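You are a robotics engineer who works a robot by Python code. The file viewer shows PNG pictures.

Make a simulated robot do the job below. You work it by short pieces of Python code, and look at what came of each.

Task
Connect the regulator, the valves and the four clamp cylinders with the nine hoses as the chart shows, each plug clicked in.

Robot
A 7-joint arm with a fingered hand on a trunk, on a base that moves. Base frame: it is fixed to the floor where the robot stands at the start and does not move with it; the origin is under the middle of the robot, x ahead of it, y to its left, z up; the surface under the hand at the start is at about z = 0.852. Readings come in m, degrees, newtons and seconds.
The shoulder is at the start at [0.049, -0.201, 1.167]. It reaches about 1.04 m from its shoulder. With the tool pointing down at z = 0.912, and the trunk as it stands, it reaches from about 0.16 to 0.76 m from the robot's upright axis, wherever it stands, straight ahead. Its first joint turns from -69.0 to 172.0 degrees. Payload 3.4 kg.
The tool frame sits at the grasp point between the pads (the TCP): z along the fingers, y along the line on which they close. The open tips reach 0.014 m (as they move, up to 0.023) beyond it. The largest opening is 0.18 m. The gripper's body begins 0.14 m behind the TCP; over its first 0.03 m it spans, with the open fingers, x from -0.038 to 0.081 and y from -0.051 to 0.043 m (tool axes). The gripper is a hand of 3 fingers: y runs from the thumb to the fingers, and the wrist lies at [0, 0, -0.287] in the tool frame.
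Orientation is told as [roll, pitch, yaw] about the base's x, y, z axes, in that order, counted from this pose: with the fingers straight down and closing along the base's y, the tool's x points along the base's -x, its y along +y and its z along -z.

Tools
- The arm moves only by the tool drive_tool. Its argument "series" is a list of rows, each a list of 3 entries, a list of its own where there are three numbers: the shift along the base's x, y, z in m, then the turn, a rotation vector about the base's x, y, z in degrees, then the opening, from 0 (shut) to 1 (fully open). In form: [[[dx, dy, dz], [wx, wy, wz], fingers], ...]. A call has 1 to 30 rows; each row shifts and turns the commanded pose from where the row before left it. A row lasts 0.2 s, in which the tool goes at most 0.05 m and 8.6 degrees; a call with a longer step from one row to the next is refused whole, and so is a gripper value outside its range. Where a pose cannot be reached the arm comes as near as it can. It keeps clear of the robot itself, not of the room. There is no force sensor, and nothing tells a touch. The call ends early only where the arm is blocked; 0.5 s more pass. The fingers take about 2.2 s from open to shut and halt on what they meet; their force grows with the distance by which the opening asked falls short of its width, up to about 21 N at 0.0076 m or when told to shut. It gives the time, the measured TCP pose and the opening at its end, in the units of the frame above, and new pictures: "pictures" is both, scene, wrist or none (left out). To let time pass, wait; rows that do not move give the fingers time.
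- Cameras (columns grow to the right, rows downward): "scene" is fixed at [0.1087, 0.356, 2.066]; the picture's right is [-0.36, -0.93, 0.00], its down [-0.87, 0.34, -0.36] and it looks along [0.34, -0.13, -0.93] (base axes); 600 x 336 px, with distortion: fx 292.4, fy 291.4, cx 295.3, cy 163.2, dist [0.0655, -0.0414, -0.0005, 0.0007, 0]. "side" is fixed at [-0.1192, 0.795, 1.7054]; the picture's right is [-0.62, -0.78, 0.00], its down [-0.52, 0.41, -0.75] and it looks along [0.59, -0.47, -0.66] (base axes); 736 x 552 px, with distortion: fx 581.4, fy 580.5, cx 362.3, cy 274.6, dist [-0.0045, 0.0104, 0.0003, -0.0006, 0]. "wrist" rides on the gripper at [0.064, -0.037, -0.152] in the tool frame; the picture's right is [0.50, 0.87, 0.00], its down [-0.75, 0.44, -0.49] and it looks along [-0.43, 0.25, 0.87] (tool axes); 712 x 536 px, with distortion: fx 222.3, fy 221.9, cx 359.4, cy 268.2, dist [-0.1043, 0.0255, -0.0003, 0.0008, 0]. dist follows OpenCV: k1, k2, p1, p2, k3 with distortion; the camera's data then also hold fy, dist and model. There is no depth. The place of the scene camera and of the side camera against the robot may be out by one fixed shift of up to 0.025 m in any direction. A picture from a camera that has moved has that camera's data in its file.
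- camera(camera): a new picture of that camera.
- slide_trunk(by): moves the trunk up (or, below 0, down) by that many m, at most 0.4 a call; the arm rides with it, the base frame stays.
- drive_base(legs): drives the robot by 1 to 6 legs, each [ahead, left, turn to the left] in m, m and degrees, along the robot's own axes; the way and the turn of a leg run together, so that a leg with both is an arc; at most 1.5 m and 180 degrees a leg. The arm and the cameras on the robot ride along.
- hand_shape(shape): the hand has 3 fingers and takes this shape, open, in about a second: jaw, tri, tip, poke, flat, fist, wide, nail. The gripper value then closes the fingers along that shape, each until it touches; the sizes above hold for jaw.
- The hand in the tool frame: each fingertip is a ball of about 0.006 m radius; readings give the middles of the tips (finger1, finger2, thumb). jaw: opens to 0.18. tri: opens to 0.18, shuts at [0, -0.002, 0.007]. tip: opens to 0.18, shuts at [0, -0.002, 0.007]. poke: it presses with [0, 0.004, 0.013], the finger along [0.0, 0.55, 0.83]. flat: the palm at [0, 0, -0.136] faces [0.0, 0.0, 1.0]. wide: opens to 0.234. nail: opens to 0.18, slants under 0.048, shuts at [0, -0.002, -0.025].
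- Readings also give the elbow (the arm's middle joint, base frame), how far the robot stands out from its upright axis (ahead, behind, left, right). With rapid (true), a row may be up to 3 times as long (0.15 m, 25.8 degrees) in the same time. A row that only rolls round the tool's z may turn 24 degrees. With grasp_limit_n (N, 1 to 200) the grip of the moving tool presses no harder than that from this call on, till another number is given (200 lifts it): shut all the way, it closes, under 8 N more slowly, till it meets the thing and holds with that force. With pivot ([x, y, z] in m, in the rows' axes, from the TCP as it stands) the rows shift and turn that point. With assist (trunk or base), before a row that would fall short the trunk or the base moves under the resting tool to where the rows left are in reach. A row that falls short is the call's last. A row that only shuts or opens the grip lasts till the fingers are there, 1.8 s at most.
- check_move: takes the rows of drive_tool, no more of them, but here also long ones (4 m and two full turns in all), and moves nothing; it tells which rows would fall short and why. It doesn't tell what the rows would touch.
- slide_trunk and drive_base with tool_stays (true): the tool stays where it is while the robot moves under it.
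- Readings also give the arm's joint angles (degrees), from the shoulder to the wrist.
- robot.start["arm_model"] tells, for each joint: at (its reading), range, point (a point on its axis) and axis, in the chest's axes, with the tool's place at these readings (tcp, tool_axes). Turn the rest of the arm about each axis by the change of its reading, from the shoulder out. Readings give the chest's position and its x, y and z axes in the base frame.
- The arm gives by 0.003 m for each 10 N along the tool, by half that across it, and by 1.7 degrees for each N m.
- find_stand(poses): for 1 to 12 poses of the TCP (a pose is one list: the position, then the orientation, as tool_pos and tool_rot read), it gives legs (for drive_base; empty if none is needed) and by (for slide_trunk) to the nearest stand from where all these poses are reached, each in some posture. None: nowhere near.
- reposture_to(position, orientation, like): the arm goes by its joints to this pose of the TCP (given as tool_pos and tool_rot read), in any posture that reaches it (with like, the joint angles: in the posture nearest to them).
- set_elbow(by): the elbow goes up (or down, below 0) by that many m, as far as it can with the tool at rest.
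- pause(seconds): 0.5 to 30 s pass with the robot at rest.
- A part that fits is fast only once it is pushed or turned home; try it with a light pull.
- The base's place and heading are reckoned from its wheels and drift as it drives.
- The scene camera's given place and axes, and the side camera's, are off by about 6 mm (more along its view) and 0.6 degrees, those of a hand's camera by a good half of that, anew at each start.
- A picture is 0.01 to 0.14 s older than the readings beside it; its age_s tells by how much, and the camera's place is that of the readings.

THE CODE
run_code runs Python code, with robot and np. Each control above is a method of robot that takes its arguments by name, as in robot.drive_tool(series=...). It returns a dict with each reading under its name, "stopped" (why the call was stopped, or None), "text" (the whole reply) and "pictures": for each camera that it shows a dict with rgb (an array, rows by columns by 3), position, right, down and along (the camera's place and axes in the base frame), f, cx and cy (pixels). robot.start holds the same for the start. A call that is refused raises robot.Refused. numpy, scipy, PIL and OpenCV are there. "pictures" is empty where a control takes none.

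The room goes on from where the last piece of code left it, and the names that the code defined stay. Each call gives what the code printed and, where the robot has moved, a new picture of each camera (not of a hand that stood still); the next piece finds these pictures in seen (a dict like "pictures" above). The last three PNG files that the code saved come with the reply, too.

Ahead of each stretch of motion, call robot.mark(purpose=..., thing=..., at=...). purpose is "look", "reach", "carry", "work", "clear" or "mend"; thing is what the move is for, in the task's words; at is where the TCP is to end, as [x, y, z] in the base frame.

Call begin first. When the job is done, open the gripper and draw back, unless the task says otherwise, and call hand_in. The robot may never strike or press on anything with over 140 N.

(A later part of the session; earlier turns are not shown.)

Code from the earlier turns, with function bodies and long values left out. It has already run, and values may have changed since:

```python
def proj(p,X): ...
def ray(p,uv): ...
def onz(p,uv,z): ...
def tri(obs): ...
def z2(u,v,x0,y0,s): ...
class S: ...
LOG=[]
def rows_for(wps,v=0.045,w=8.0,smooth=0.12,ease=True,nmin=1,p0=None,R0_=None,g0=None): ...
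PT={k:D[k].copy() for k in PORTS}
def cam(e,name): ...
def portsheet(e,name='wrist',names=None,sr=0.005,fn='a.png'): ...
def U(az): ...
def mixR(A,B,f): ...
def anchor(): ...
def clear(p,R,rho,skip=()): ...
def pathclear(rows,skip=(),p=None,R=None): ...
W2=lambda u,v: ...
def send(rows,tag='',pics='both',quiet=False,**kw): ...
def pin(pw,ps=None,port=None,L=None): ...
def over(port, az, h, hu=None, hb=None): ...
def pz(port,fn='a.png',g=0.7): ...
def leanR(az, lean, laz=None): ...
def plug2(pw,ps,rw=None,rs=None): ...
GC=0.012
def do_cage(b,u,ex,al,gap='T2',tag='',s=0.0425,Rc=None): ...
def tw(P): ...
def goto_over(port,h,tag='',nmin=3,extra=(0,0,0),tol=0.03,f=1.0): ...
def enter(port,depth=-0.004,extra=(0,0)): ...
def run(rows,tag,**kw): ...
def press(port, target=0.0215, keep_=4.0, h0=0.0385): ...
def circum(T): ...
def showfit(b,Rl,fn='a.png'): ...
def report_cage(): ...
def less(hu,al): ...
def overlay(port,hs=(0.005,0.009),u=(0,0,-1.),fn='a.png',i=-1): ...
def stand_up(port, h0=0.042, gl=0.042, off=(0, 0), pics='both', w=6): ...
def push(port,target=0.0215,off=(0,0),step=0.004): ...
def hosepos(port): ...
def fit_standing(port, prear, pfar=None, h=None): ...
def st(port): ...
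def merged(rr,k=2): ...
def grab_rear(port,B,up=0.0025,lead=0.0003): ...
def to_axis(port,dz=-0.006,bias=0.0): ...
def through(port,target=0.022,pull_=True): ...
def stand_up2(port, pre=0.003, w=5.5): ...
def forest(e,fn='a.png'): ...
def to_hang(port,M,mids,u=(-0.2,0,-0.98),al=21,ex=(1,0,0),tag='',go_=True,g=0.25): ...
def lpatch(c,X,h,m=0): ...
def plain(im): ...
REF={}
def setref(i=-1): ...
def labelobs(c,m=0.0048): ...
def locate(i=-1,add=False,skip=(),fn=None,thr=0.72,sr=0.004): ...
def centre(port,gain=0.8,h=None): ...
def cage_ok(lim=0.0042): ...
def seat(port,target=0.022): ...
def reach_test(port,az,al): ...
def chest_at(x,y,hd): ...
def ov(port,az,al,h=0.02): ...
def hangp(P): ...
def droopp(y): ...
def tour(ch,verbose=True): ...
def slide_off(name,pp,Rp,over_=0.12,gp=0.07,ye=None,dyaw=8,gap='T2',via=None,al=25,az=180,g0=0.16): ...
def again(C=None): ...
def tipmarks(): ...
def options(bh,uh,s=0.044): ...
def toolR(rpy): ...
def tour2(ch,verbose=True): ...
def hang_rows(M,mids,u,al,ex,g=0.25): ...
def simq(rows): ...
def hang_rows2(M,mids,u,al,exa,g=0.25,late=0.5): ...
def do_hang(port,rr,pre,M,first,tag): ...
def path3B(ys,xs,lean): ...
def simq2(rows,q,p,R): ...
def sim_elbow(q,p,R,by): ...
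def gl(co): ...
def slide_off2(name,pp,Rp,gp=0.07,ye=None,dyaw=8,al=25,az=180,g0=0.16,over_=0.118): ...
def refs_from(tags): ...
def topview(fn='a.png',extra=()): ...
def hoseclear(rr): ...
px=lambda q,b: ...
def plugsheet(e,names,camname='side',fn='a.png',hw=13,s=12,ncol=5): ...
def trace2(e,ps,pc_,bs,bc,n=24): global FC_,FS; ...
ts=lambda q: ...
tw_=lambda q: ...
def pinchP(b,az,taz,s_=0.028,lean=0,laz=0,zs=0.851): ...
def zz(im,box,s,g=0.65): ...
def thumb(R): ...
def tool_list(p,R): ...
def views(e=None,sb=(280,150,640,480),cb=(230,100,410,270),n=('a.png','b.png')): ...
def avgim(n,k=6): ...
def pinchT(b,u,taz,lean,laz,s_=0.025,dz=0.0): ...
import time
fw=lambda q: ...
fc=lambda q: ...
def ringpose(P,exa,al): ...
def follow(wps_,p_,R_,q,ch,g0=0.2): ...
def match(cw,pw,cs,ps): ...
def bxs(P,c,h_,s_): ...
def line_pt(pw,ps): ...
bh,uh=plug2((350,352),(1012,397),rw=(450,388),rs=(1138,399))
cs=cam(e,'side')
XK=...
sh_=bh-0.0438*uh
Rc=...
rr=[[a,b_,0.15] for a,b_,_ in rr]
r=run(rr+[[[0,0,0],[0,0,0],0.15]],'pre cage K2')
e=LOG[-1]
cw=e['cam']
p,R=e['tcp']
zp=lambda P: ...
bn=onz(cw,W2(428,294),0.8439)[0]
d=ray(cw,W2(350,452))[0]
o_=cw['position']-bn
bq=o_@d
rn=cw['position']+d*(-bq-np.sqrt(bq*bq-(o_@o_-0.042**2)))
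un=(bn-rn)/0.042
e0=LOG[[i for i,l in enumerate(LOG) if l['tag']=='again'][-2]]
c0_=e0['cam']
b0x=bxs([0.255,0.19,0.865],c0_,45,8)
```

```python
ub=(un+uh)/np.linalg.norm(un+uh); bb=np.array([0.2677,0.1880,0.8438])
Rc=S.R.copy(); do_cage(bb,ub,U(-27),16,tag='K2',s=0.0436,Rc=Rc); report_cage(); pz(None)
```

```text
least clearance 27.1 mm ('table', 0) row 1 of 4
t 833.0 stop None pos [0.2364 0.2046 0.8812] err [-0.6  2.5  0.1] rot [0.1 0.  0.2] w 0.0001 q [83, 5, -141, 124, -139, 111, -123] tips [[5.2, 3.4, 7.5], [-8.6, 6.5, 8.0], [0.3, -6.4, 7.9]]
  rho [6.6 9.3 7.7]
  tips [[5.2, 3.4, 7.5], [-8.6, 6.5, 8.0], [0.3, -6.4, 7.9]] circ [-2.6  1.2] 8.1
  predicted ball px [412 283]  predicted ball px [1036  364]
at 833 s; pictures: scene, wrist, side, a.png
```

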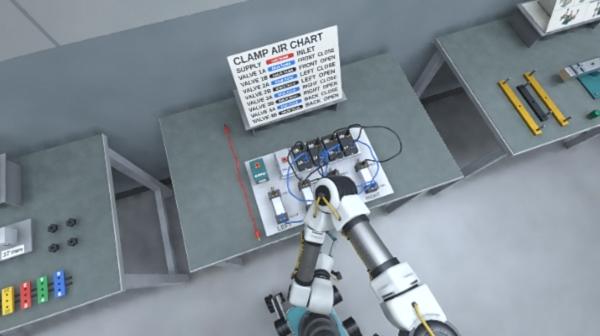

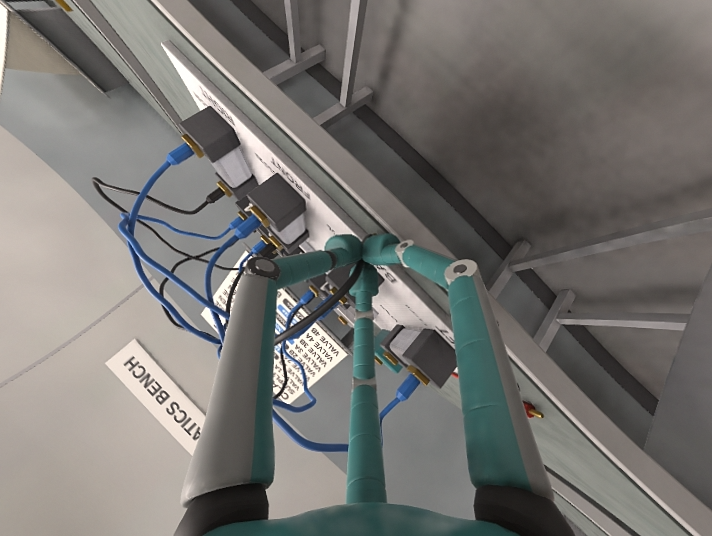

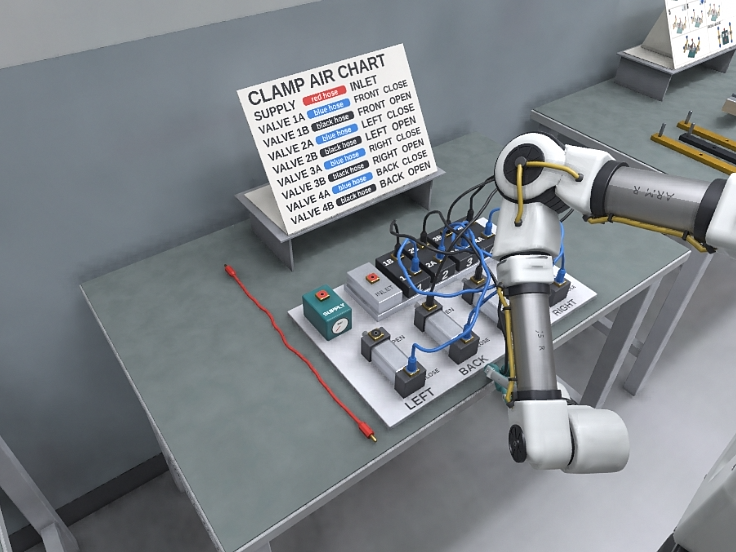

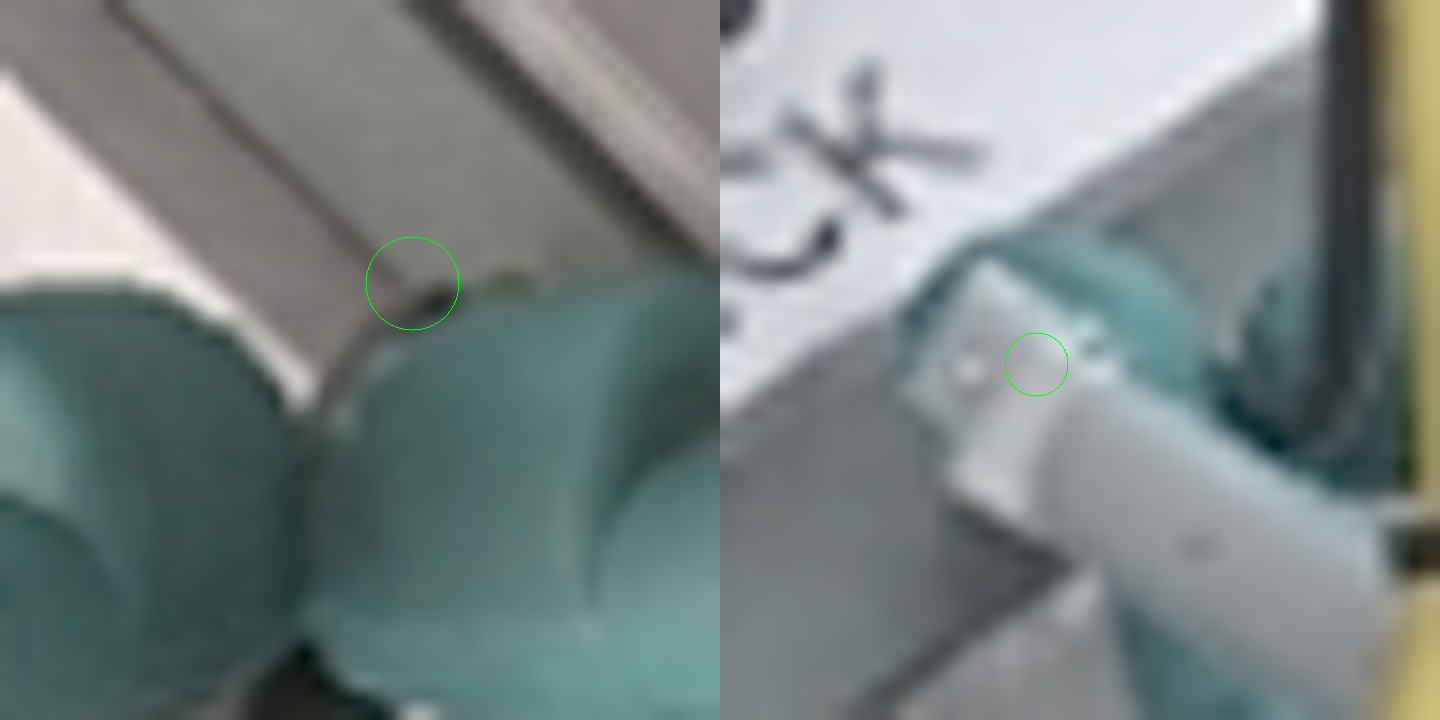

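```python
pin((505,318),L=0.0462)
pI,RI=over('LO',195,0.022); print(pI,RI[:,2],clear(pI,RI,0.008))
p0=S.p.copy(); Ra=S.R.copy()
wD=[(p0+[-0.012,0.008,0.025],mixR(Ra,leanR(262,30,140),0.3),GC,0.02),([0.205,0.255,0.99],leanR(256,28,130),GC,0.04),([0.23,0.30,1.09],leanR(243,12,120),GC,0.04),([0.30,0.325,1.13],leanR(225,8,100),GC,0.04),([0.38,0.35,1.115],leanR(205,10,80),GC,0.035)]
rr=rows_for(wD,smooth=0.08); rr=[[a,b_,GC] for a,b_,_ in rr]; print(len(rr)); Q,E=simq(rr); print(Q[::3].round().astype(int),E.max())
tail=rows_for([(pI+[0,0.01,0.07],RI,GC),(pI,RI,GC)],p0=np.array(wD[-1][0]),R0_=wD[-1][1],g0=GC)
o=robot.check_move(series=rr+tail); print(o['text'][:400])
if 'every row' in o['text']:
    robot.mark(purpose='carry',thing='black hose plug from valve 2B to LEFT OPEN',at=pI.tolist())
    pathclear(rr); send(rr,'K2 over bow'); report_cage(); views()
```

```text
hb [ 6.6 10.7 52.3] L 46.2 hu [0.154 0.218 0.964] alpha 15.5 res 0 axis [ 0.652 -0.196 -0.732] 
[0.4382 0.3334 0.9821] [-0.1674 -0.2078 -0.9637] (np.float64(0.06060004604843245), 'pLO', 0)
14
[[  85    7 -140  126 -137  108 -125]
 [  99   18 -125  131 -116   95 -136]
 [ 109   30 -112  124  -92   88 -150]
 [ 111   34 -107  109  -79   88 -152]
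 [ 109   26 -109   86  -76   90 -144]] 4.509493987303518e-05
every row is in reach
fingertips at the last pose, as now bent (base frame): [[0.443, 0.336, 0.972], [0.449, 0.324, 0.973], [0.434, 0.33, 0.974]]
  least clearance 37.6 mm ('table', 0) row 0 of 14
t 836.6 stop None pos [0.3808 0.3566 1.1132] err [ 0.8  6.6 -1.8] rot [0.2 0.  0.1] w 0.0001 q [105, 24, -104, 82, -78, 93, -142] tips [[4.1, 2.7, 6.5], [-8.4, 6.9, 7.9], [0.6, -5.6, 7.3]]
  tips [[4.1, 2.7, 6.5], [-8.4, 6.9, 7.9], [0.6, -5.6, 7.3]] circ [-3.4  1. ] 7.7
at 837 s; pictures: scene, wrist, side, a.png, b.png
```

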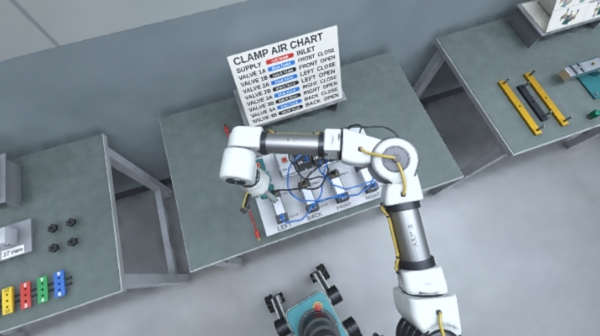

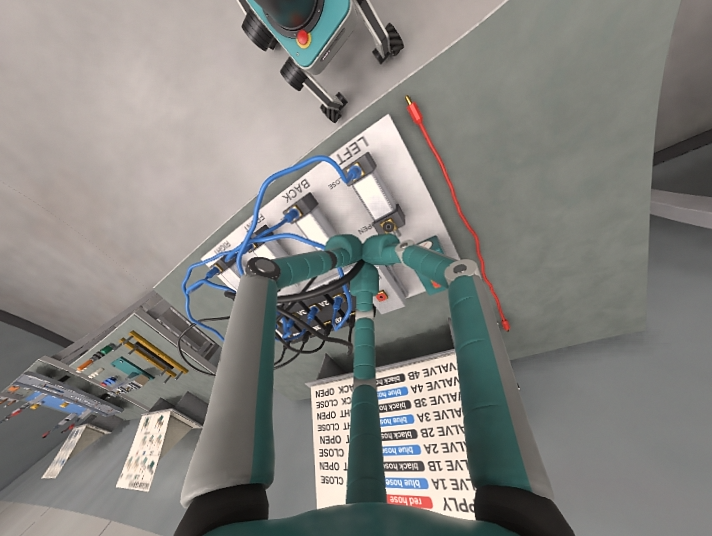

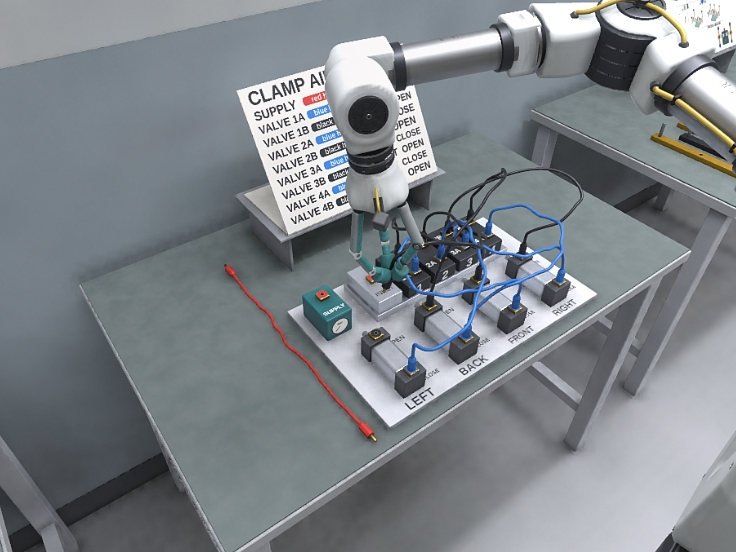

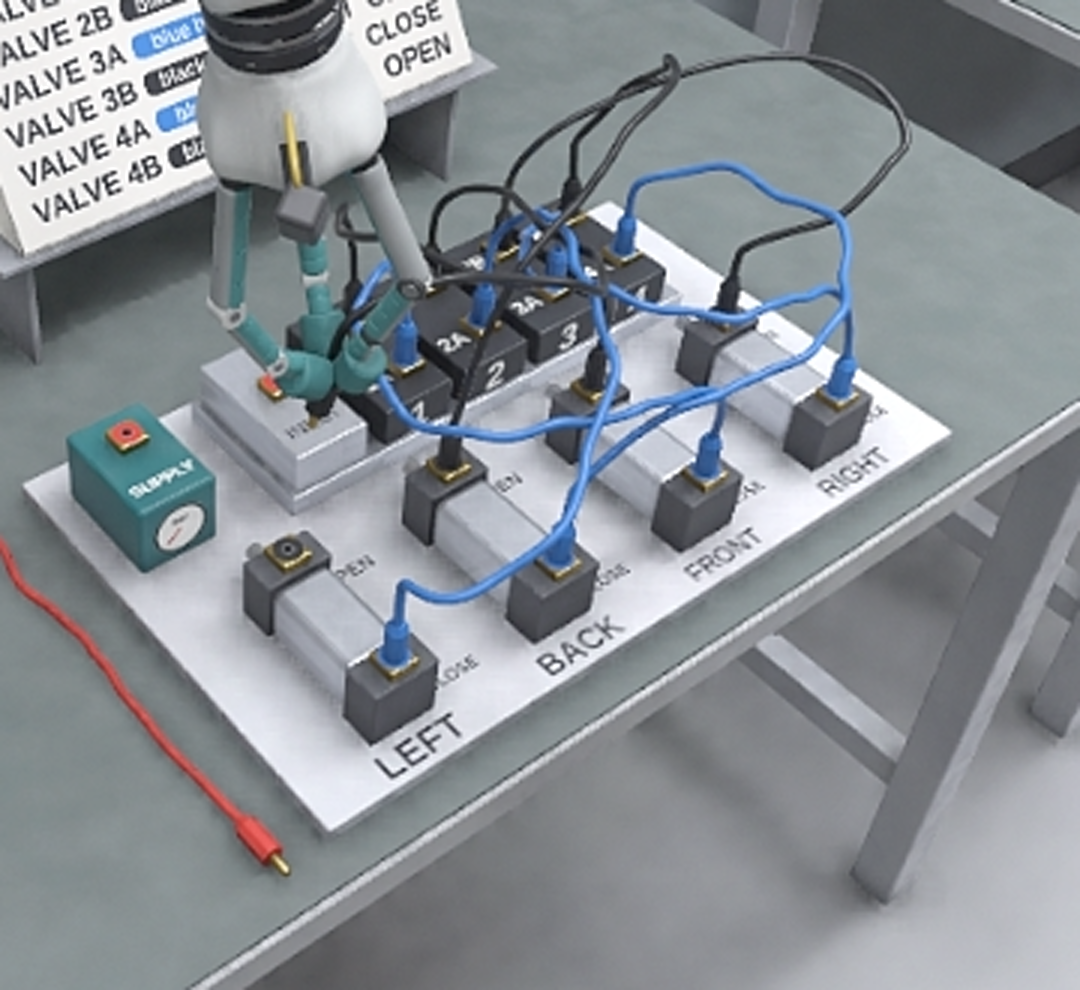

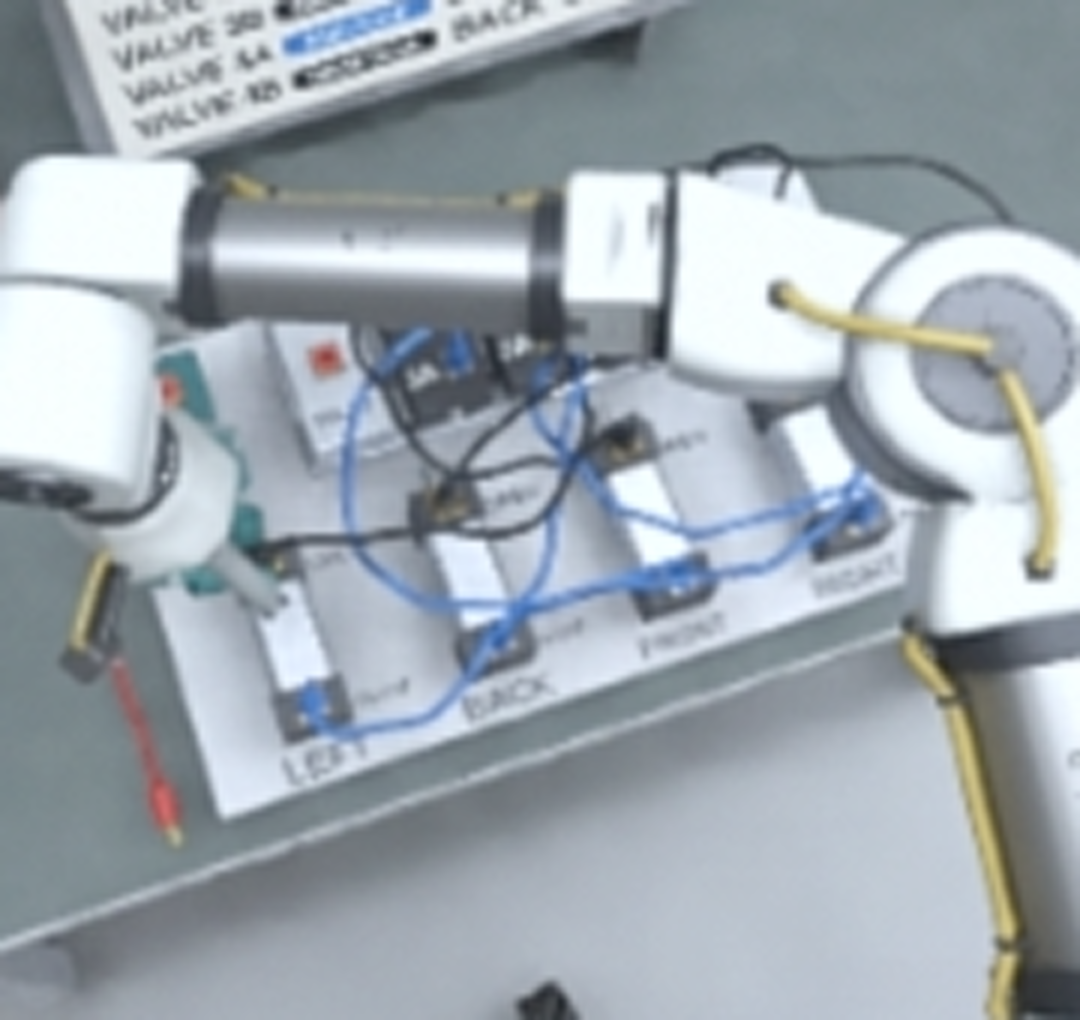

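```python
pI,RI=over('LO',198,0.022)
rr=rows_for([(pI+[-0.006,0.016,0.075],mixR(S.R,RI,0.8),GC,0.035),(pI,RI,GC,0.02)],smooth=0.1); rr=[[a,b_,GC] for a,b_,_ in rr]
r=run(rr+[[[0,0,0],[0,0,0],GC]],'over LO again')
if r: report_cage(); REF.clear(); locate(); setref(); pz('LO')
```

```text
least clearance 59.7 mm ('pLO', 0) row 7 of 9
t 839.1 stop None pos [0.4378 0.335  0.9784] err [-0.3  1.7 -3.7] rot [ 0.1 -0.2  0.2] w 0.0001 q [93, 17, -111, 60, -79, 90, -151] tips [[4.1, 2.7, 6.5], [-8.4, 6.9, 7.9], [0.6, -5.6, 7.3]]
  tips [[4.1, 2.7, 6.5], [-8.4, 6.9, 7.9], [0.6, -5.6, 7.3]] circ [-3.4  1. ] 7.7
  located: TOO FEW marks ['INL']
  label references ['LCn1', 'LCc', 'BCn1', '1Al']
  predicted ball px [445 303]  predicted ball px [1081  476]
at 839 s; pictures: scene, wrist, side, a.png
```

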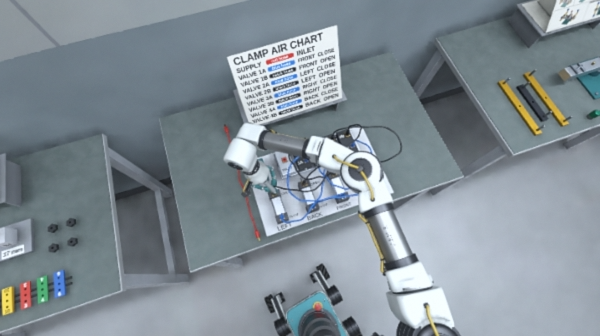

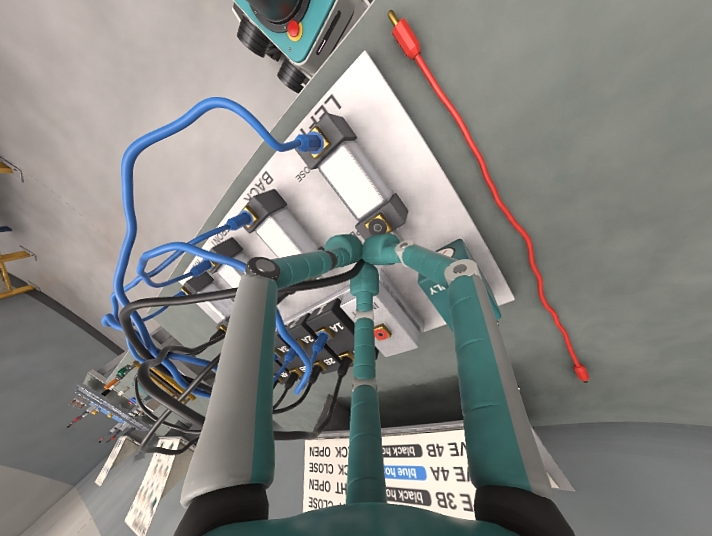

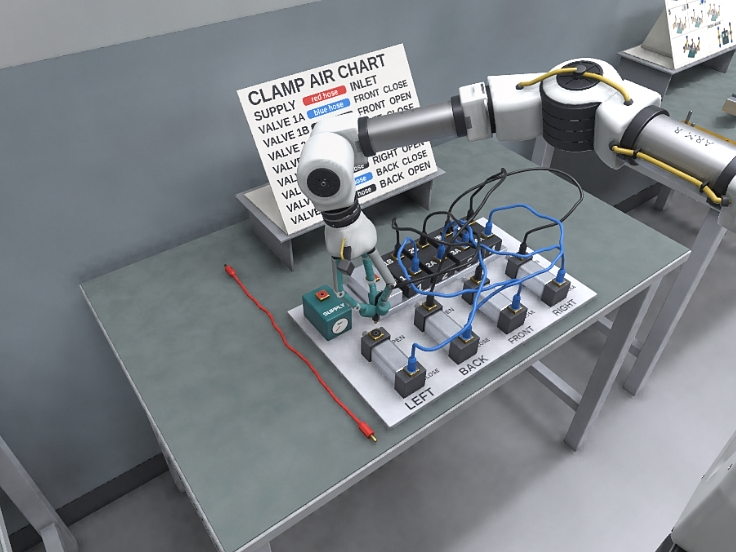

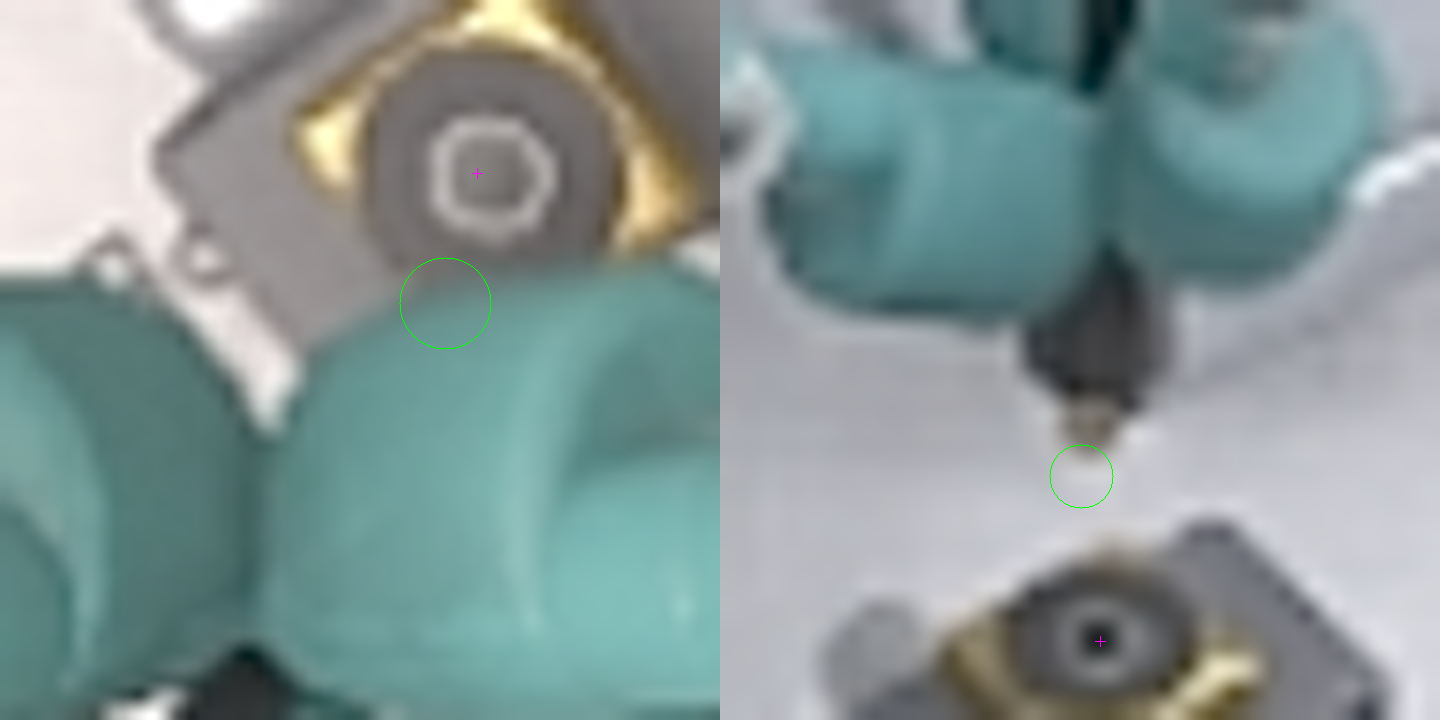

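```python
print([ (i,l['tag']) for i,l in enumerate(LOG) if ('LO' in l['tag'] or 'LC' in l['tag'])])
eK=LOG[[i for i,l in enumerate(LOG) if l['tag']=='cage K2'][-1]]; pK,RK=eK['tcp']; TK=np.array(eK['r']['fingertips']); cK,_=circum(TK)
print('L at caging',np.linalg.norm(bb-(pK+RK@np.r_[cK,TK[:,2].mean()])),np.linalg.norm(bb-(pK+RK@(TK.mean(0)*[.5,.5,1]))),RK.T@(bb-pK))
```

```text
[(114, 'above LC'), (115, 'just above LC'), (116, 'enter LC'), (117, 'straighten LC'), (118, 'upright LC'), (119, 'ease LC'), (120, 'ease LC 2'), (121, 'open LC'), (122, 'close LC'), (123, 'press LC a'), (124, 'press LC b'), (125, 'pull LC'), (174, 'above LO'), (175, 'just above LO'), (176, 'centre LO'), (177, 'enter LO'), (178, 'upright LO'), (179, 'press LO a'), (180, 'press LO b'), (181, 'pull LO'), (182, 'after LO'), (294, 'over LO again')]
L at caging 0.043897942158134 0.04327905621191145 [0.0128 0.0047 0.0488]
at 839 s; pictures: none, as the robot has not moved
```

```python
idx={l['tag']:i for i,l in enumerate(LOG)}
refs_from(['above LO','just above LO','above LC']); 
e=LOG[-1]; e.pop('cam',None); e.pop('tcp',None); print({k:(np.round(v[0],1),) for k,v in labelobs(cam(e,'wrist')).items()})
o=portsheet(e,names=['LO','INL'],sr=0.004,fn=None); print({k:(round(v[1],2),(v[2]*1e3).round(1)) for k,v in o.items()})
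locate(thr=0.55); setref(); pz('LO')
e=LOG[-1]; p,R=e['tcp']; cs=cam(e,'side'); print('tips in side zoom',[((proj(cs,p+R@t)[0]+.5-S.bx[1][:2])*S.bx[1][2]+[720,0]).round(0).tolist() for t in np.array(e['r']['fingertips'])])
for L_ in (0.0435,0.0448,0.0462): pin(None,(1088,425),port='LO',L=L_); A=p+R@S.hb; print('      wrist px',((proj(e['cam'],A)[0]+.5-S.bx[0][:2])*S.bx[0][2]).round(0))
```

```text
label references ['LOo', 'BOo', '1Al', '1Bl', '2Bl', 'inl']
  label references ['1Al', '1Bl', 'inl']
  label references ['LCc', 'BCc', 'LOo', 'BOo']
{'1Al': (array([333.1, 327.8]),), '2Bl': (array([326.2, 361.8]),)}
{'LO': (np.float32(0.68), array([0.8, 0.6, 0. ])), 'INL': (np.float32(0.86), array([1.3, 0. , 0. ]))}
  located with INL LO 1Al 2Bl res 0.34 tcp-S.p [ 1.7  0.  -1.8] rot [ 0.07 -0.19  0.21]
  label references ['LCn1', 'LCc', 'BCn1', '1Al']
  predicted ball px [445 303]  predicted ball px [1090  479]
tips in side zoom [[1052.0, 143.0], [1088.0, 44.0], [1152.0, 142.0]]
  hb [ 3.1 12.  49.1] L 43.5 hu [0.086 0.261 0.961] alpha 16.0 res 0 axis [ 0.067 -0.048 -0.997] ball-port [ 4.9 -2.  23.6]
      wrist px [438. 376.]
  hb [ 2.3 12.9 50.2] L 44.8 hu [0.066 0.273 0.96 ] alpha 16.3 res 0 axis [ 0.084 -0.063 -0.994] ball-port [ 5.7 -2.7 22.4]
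      wrist px [442. 385.]
  hb [ 1.5 13.8 51.5] L 46.2 hu [0.046 0.283 0.958] alpha 16.7 res 0 axis [ 0.102 -0.078 -0.992] ball-port [ 6.6 -3.5 21.1]
      wrist px [445. 394.]
at 839 s; pictures: a.png
```

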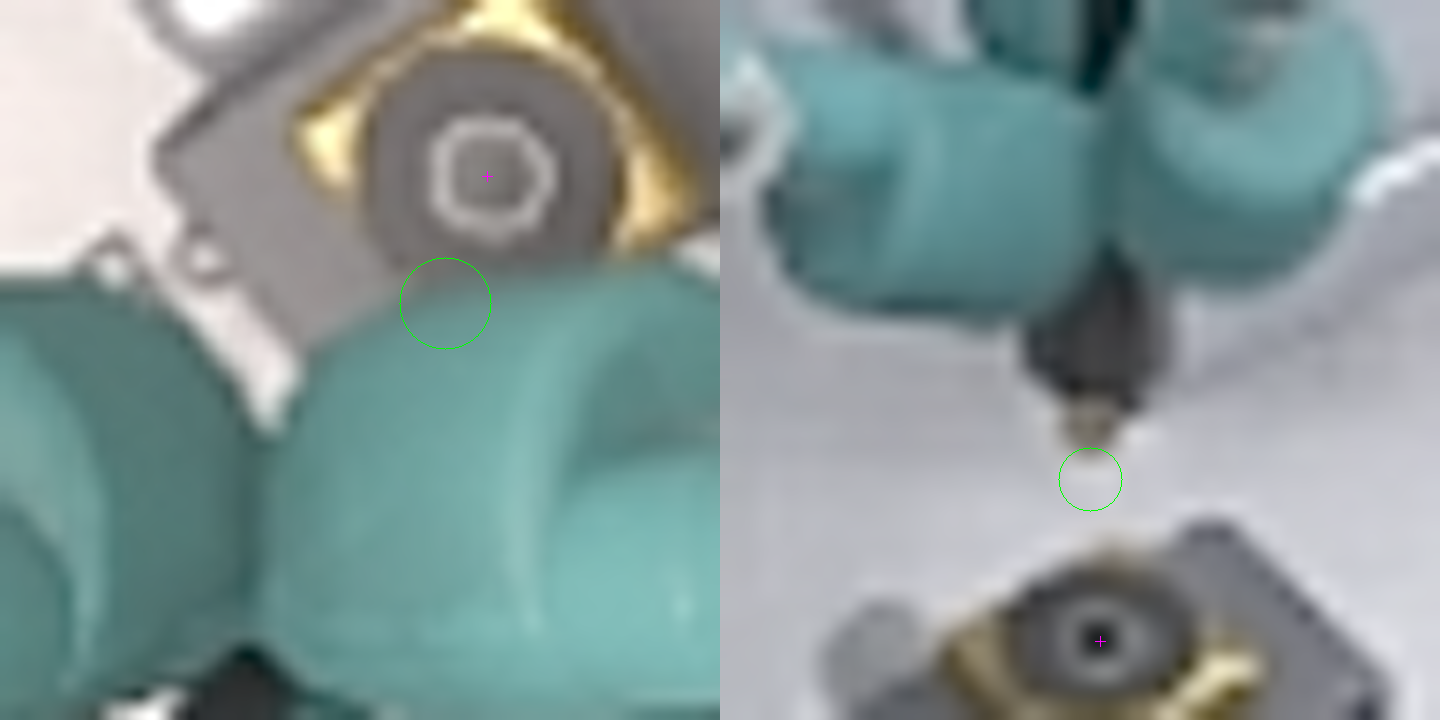

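```python
pin(None,(1088,425),port='LO',L=0.0452)
acc=dict(REF); refs_from(['above LO','just above LO']); REF.update(acc)
goto_over('LO',0.0055,f=0.8); report_cage() if 'tcp' not in LOG[-1] else print((np.array(S.r['fingertips'])*1e3).round(1).tolist())
```

```text
hb [ 2.1 13.1 50.6] L 45.2 hu [0.06  0.276 0.959] alpha 16.4 res 0 axis [ 0.089 -0.067 -0.994] ball-port [ 6.  -2.9 22. ]
  label references ['LOo', 'BOo', '1Al', '1Bl', '2Bl', 'inl']
  label references ['1Al', '1Bl', 'inl']
t 840.2 stop None pos [0.4372 0.3359 0.9641] err [-0.3  2.4  0. ] rot [ 0.2 -0.1  0. ] w 0.0001 q [90, 17, -109, 56, -77, 90, -156] tips [[4.1, 2.7, 6.5], [-8.4, 6.9, 7.9], [0.6, -5.6, 7.3]]
  located with 1Al 2Bl LCn1 BCn1 res 0.18 tcp-S.p [1.  0.2 0.3] rot [-0.06 -0.2   0.06]
  ball-port [1.1 0.2 5.8] axis [ 0.021 -0.014 -1.   ]
  predicted ball px [442 327]  predicted ball px [1072  472]
[[4.1, 2.7, 6.5], [-8.4, 6.9, 7.9], [0.6, -5.6, 7.3]]
at 840 s; pictures: scene, wrist, side, a.png
```

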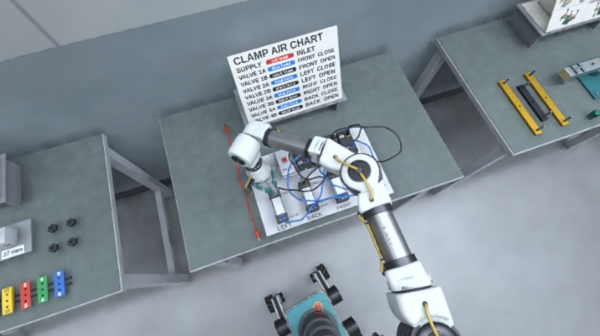

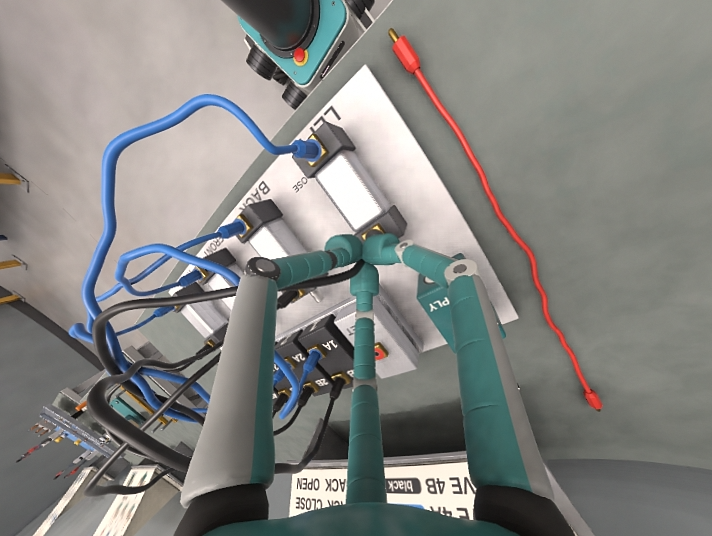

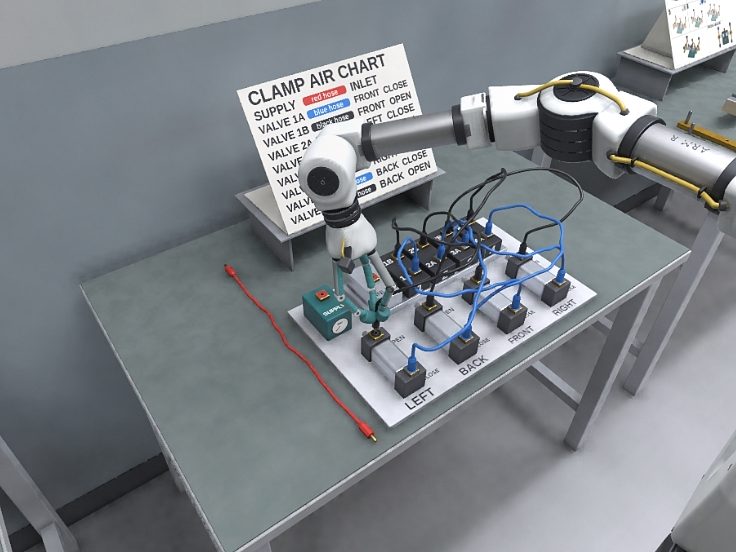

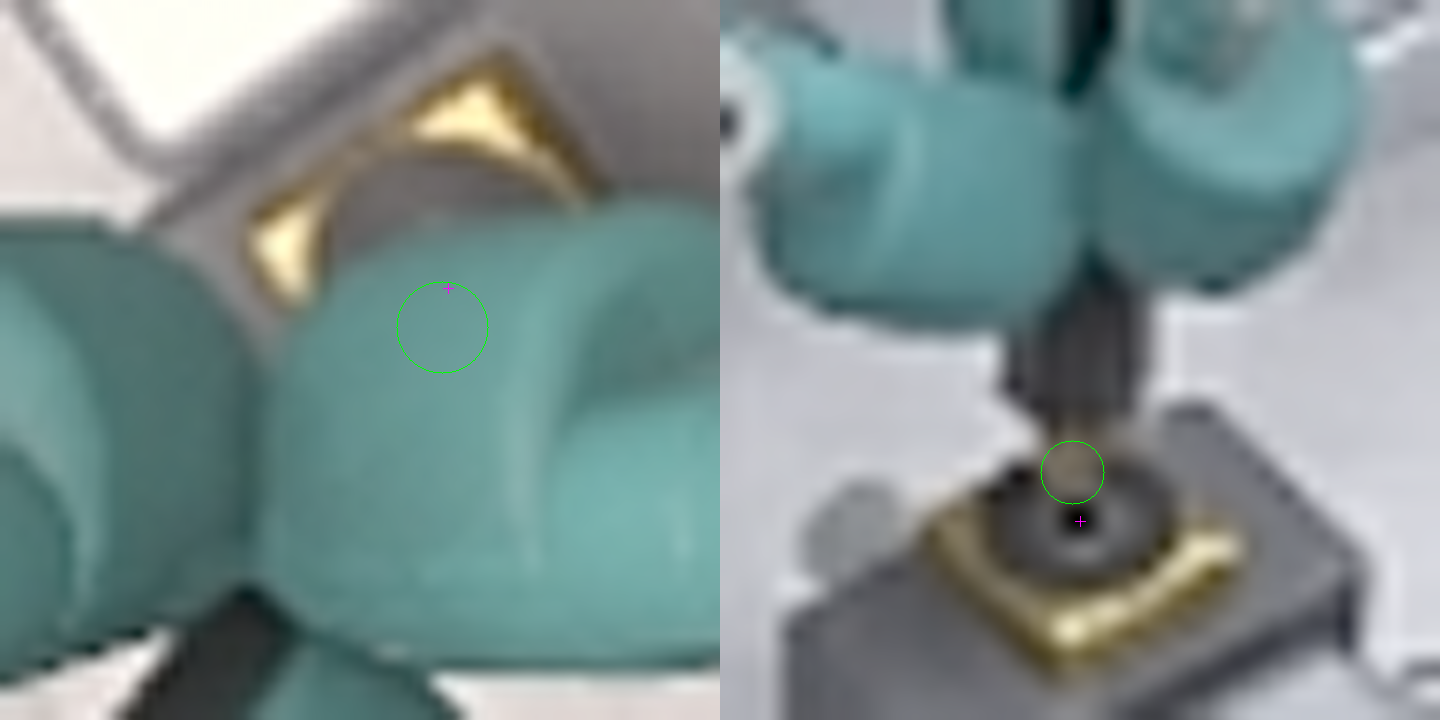

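```python
pin(None,(1072,467),port='LO',L=0.0452)
robot.mark(purpose='work',thing='press the black plug into LEFT OPEN',at=(PT['LO']+[0,0,0.022]).tolist())
give=enter('LO',depth=-0.007); print((np.array(S.r['fingertips'])*1e3).round(1).tolist(),circum(S.r['fingertips'])); overlay('LO')
```

```text
hb [ 1.5 13.4 50.5] L 45.2 hu [0.048 0.282 0.958] alpha 16.6 res 0 axis [ 0.032 -0.023 -0.999] ball-port [ 1.6 -0.2  5.8]
  located with 1Al 2Bl LCn1 BCn1 res 0.2 tcp-S.p [-0.3  0.1  3.9] rot [ 0.09  0.   -0.01]
  entered: ball-port [-0.3  0.2 -3.2] give 3.9
  predicted ball px [442 336]  predicted ball px [1080  467]
[[5.9, 3.2, 7.4], [-8.4, 6.9, 7.9], [0.6, -5.6, 7.3]] (array([-0.002,  0.002]), np.float64(0.008034425481727928))
at 841 s; pictures: scene, wrist, side, b.png, a.png
```

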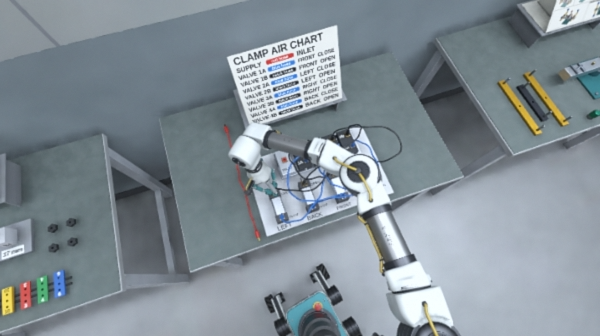

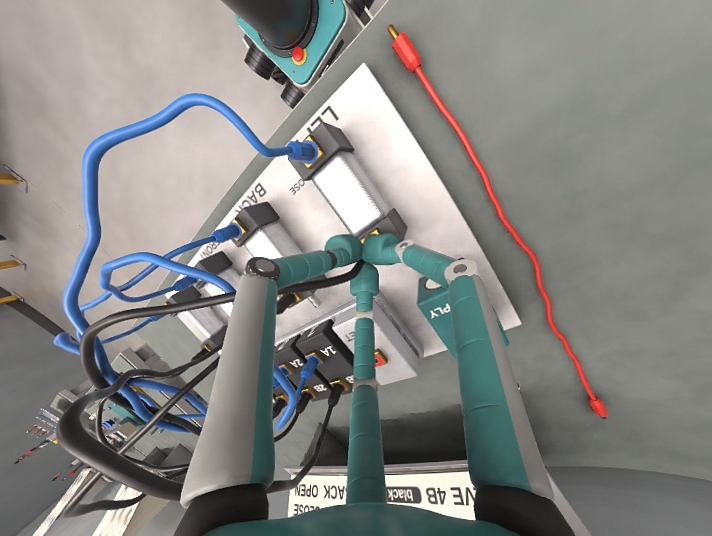

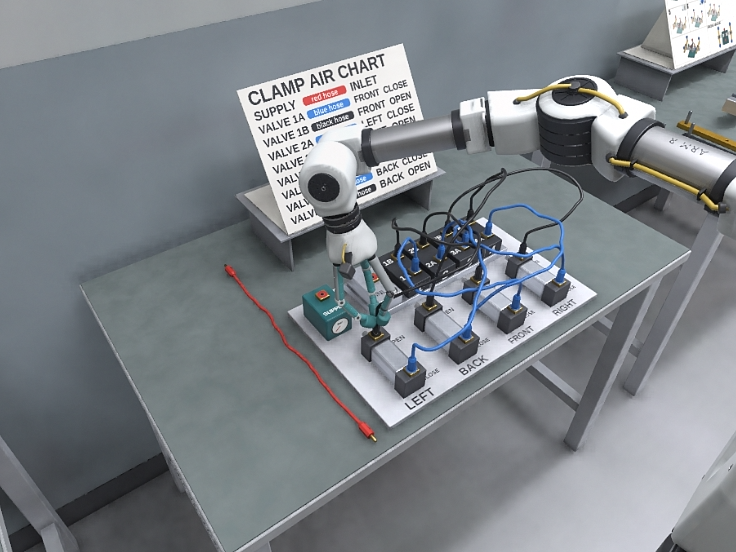

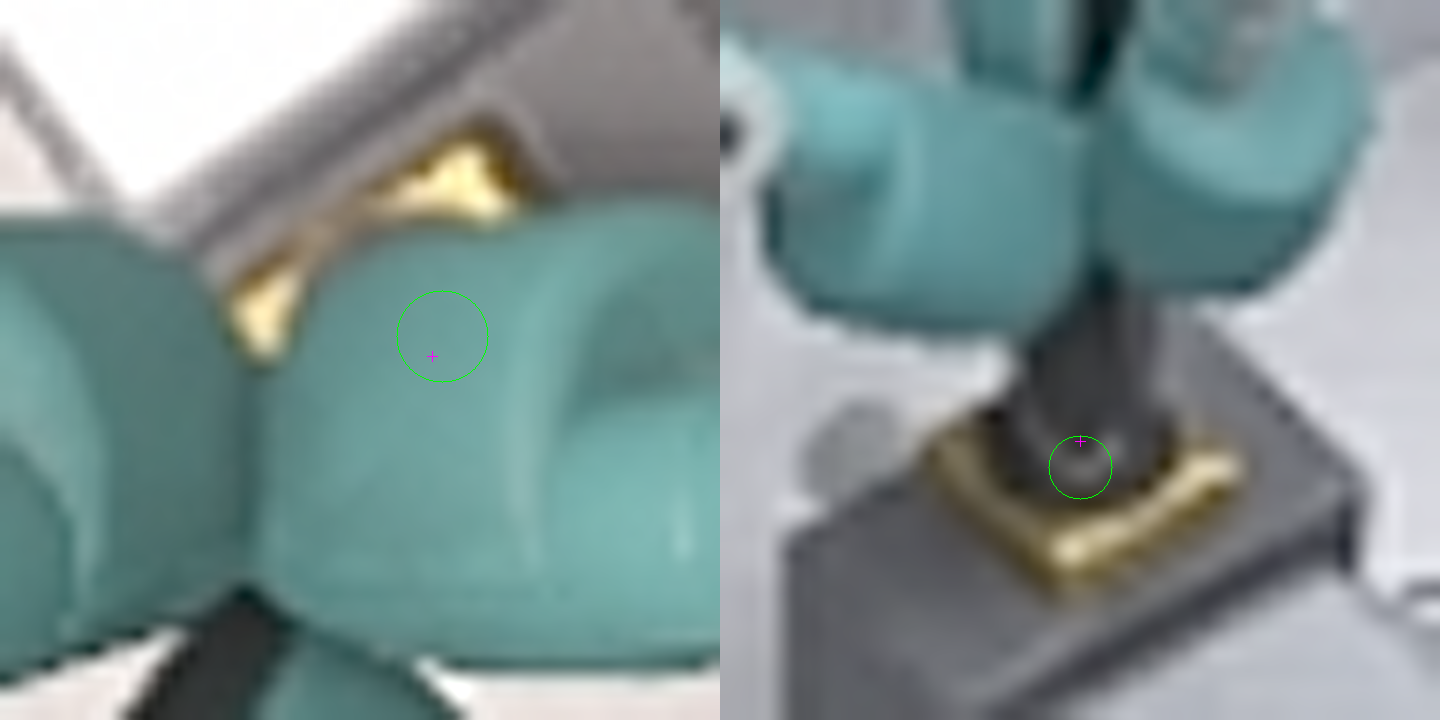

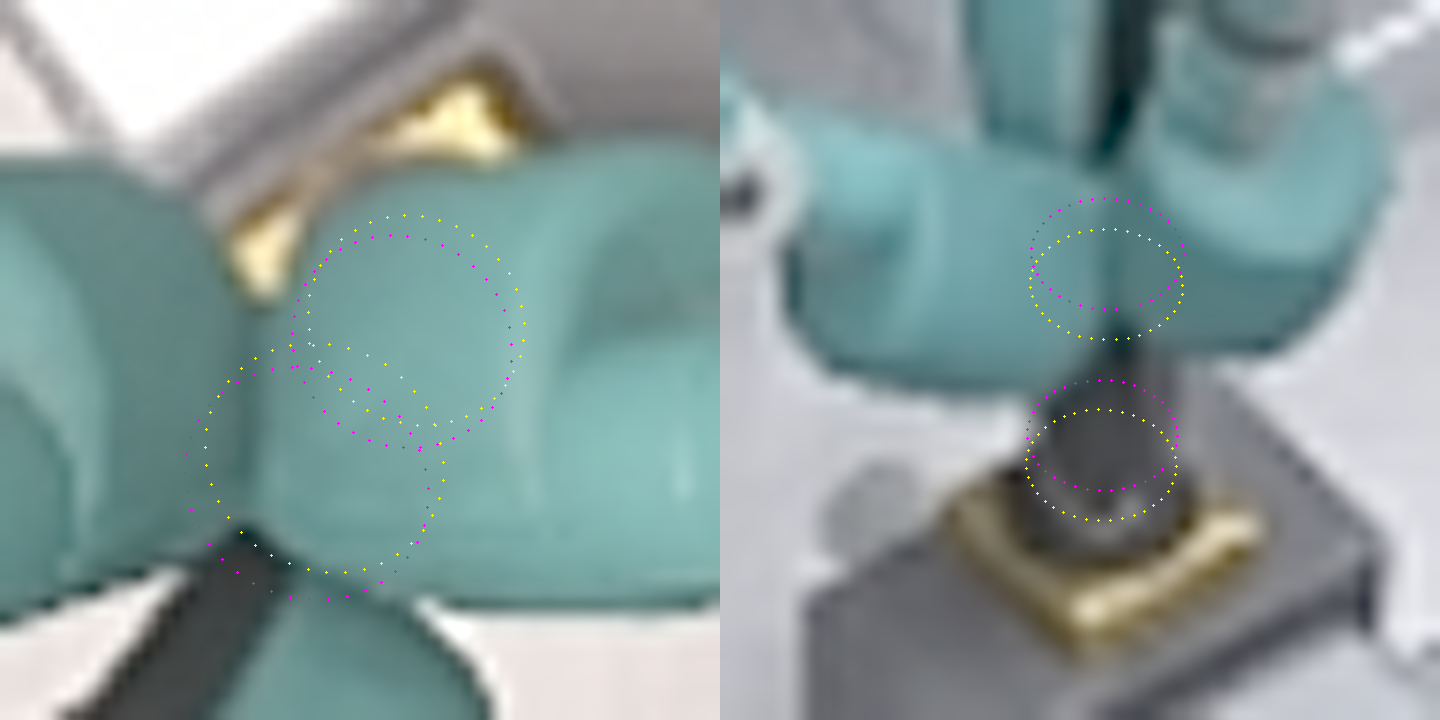

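```python
print(hosepos('LO')*1e3); seat('LO')
```

```text
[-0.06    0.2019 41.4956]
  located with 1Al 1Bl LCn1 BCn1 res 0.24 tcp-S.p [-1.  -0.3  3. ] rot [0.04 0.11 0.06]
  hose [-1.2 -1.9 41.2] tips [-3.4  0.9 41.5] give 3.0 [[4.1, 3.0, 6.7], [-8.4, 6.9, 7.9], [0.6, -5.6, 7.3]] circ [-3.4  1. ] 7.7
  located with 1Al 1Bl LCn1 BCn1 res 0.29 tcp-S.p [-0.9 -0.2  5.2] rot [0.1  0.13 0.02]
  hose [ 0.1  0.1 35.5] tips [-2.1  2.9 35.8] give 5.2 [[3.9, 3.9, 6.6], [-8.4, 6.9, 7.9], [0.6, -5.6, 7.3]] circ [-3.3  1.1] 7.7
  located with 1Al 1Bl 2Bl LCn1 BCn1 res 0.25 tcp-S.p [-0.9  0.2 11.2] rot [0.11 0.03 0.  ]
  hose [ 0.1 -0.3 32.7] tips [-2.1  3.2 33.2] give 11.2 [[3.7, 2.9, 7.3], [-8.3, 7.6, 7.7], [0.6, -5.6, 7.3]] circ [-4.   0.9] 8.0
  located with 1Al 1Bl LCn1 BCn1 res 0.27 tcp-S.p [-0.3 -1.2 -1.2] rot [-0.04  0.29  0.09]
  pulled: tips [-1.5  1.8 37.4] give -1.2 mm
[[3.7, 2.9, 7.3], [-8.4, 6.4, 8.5], [0.6, -5.6, 7.3]]
at 846 s; pictures: scene, wrist, side, b.png, a.png
```

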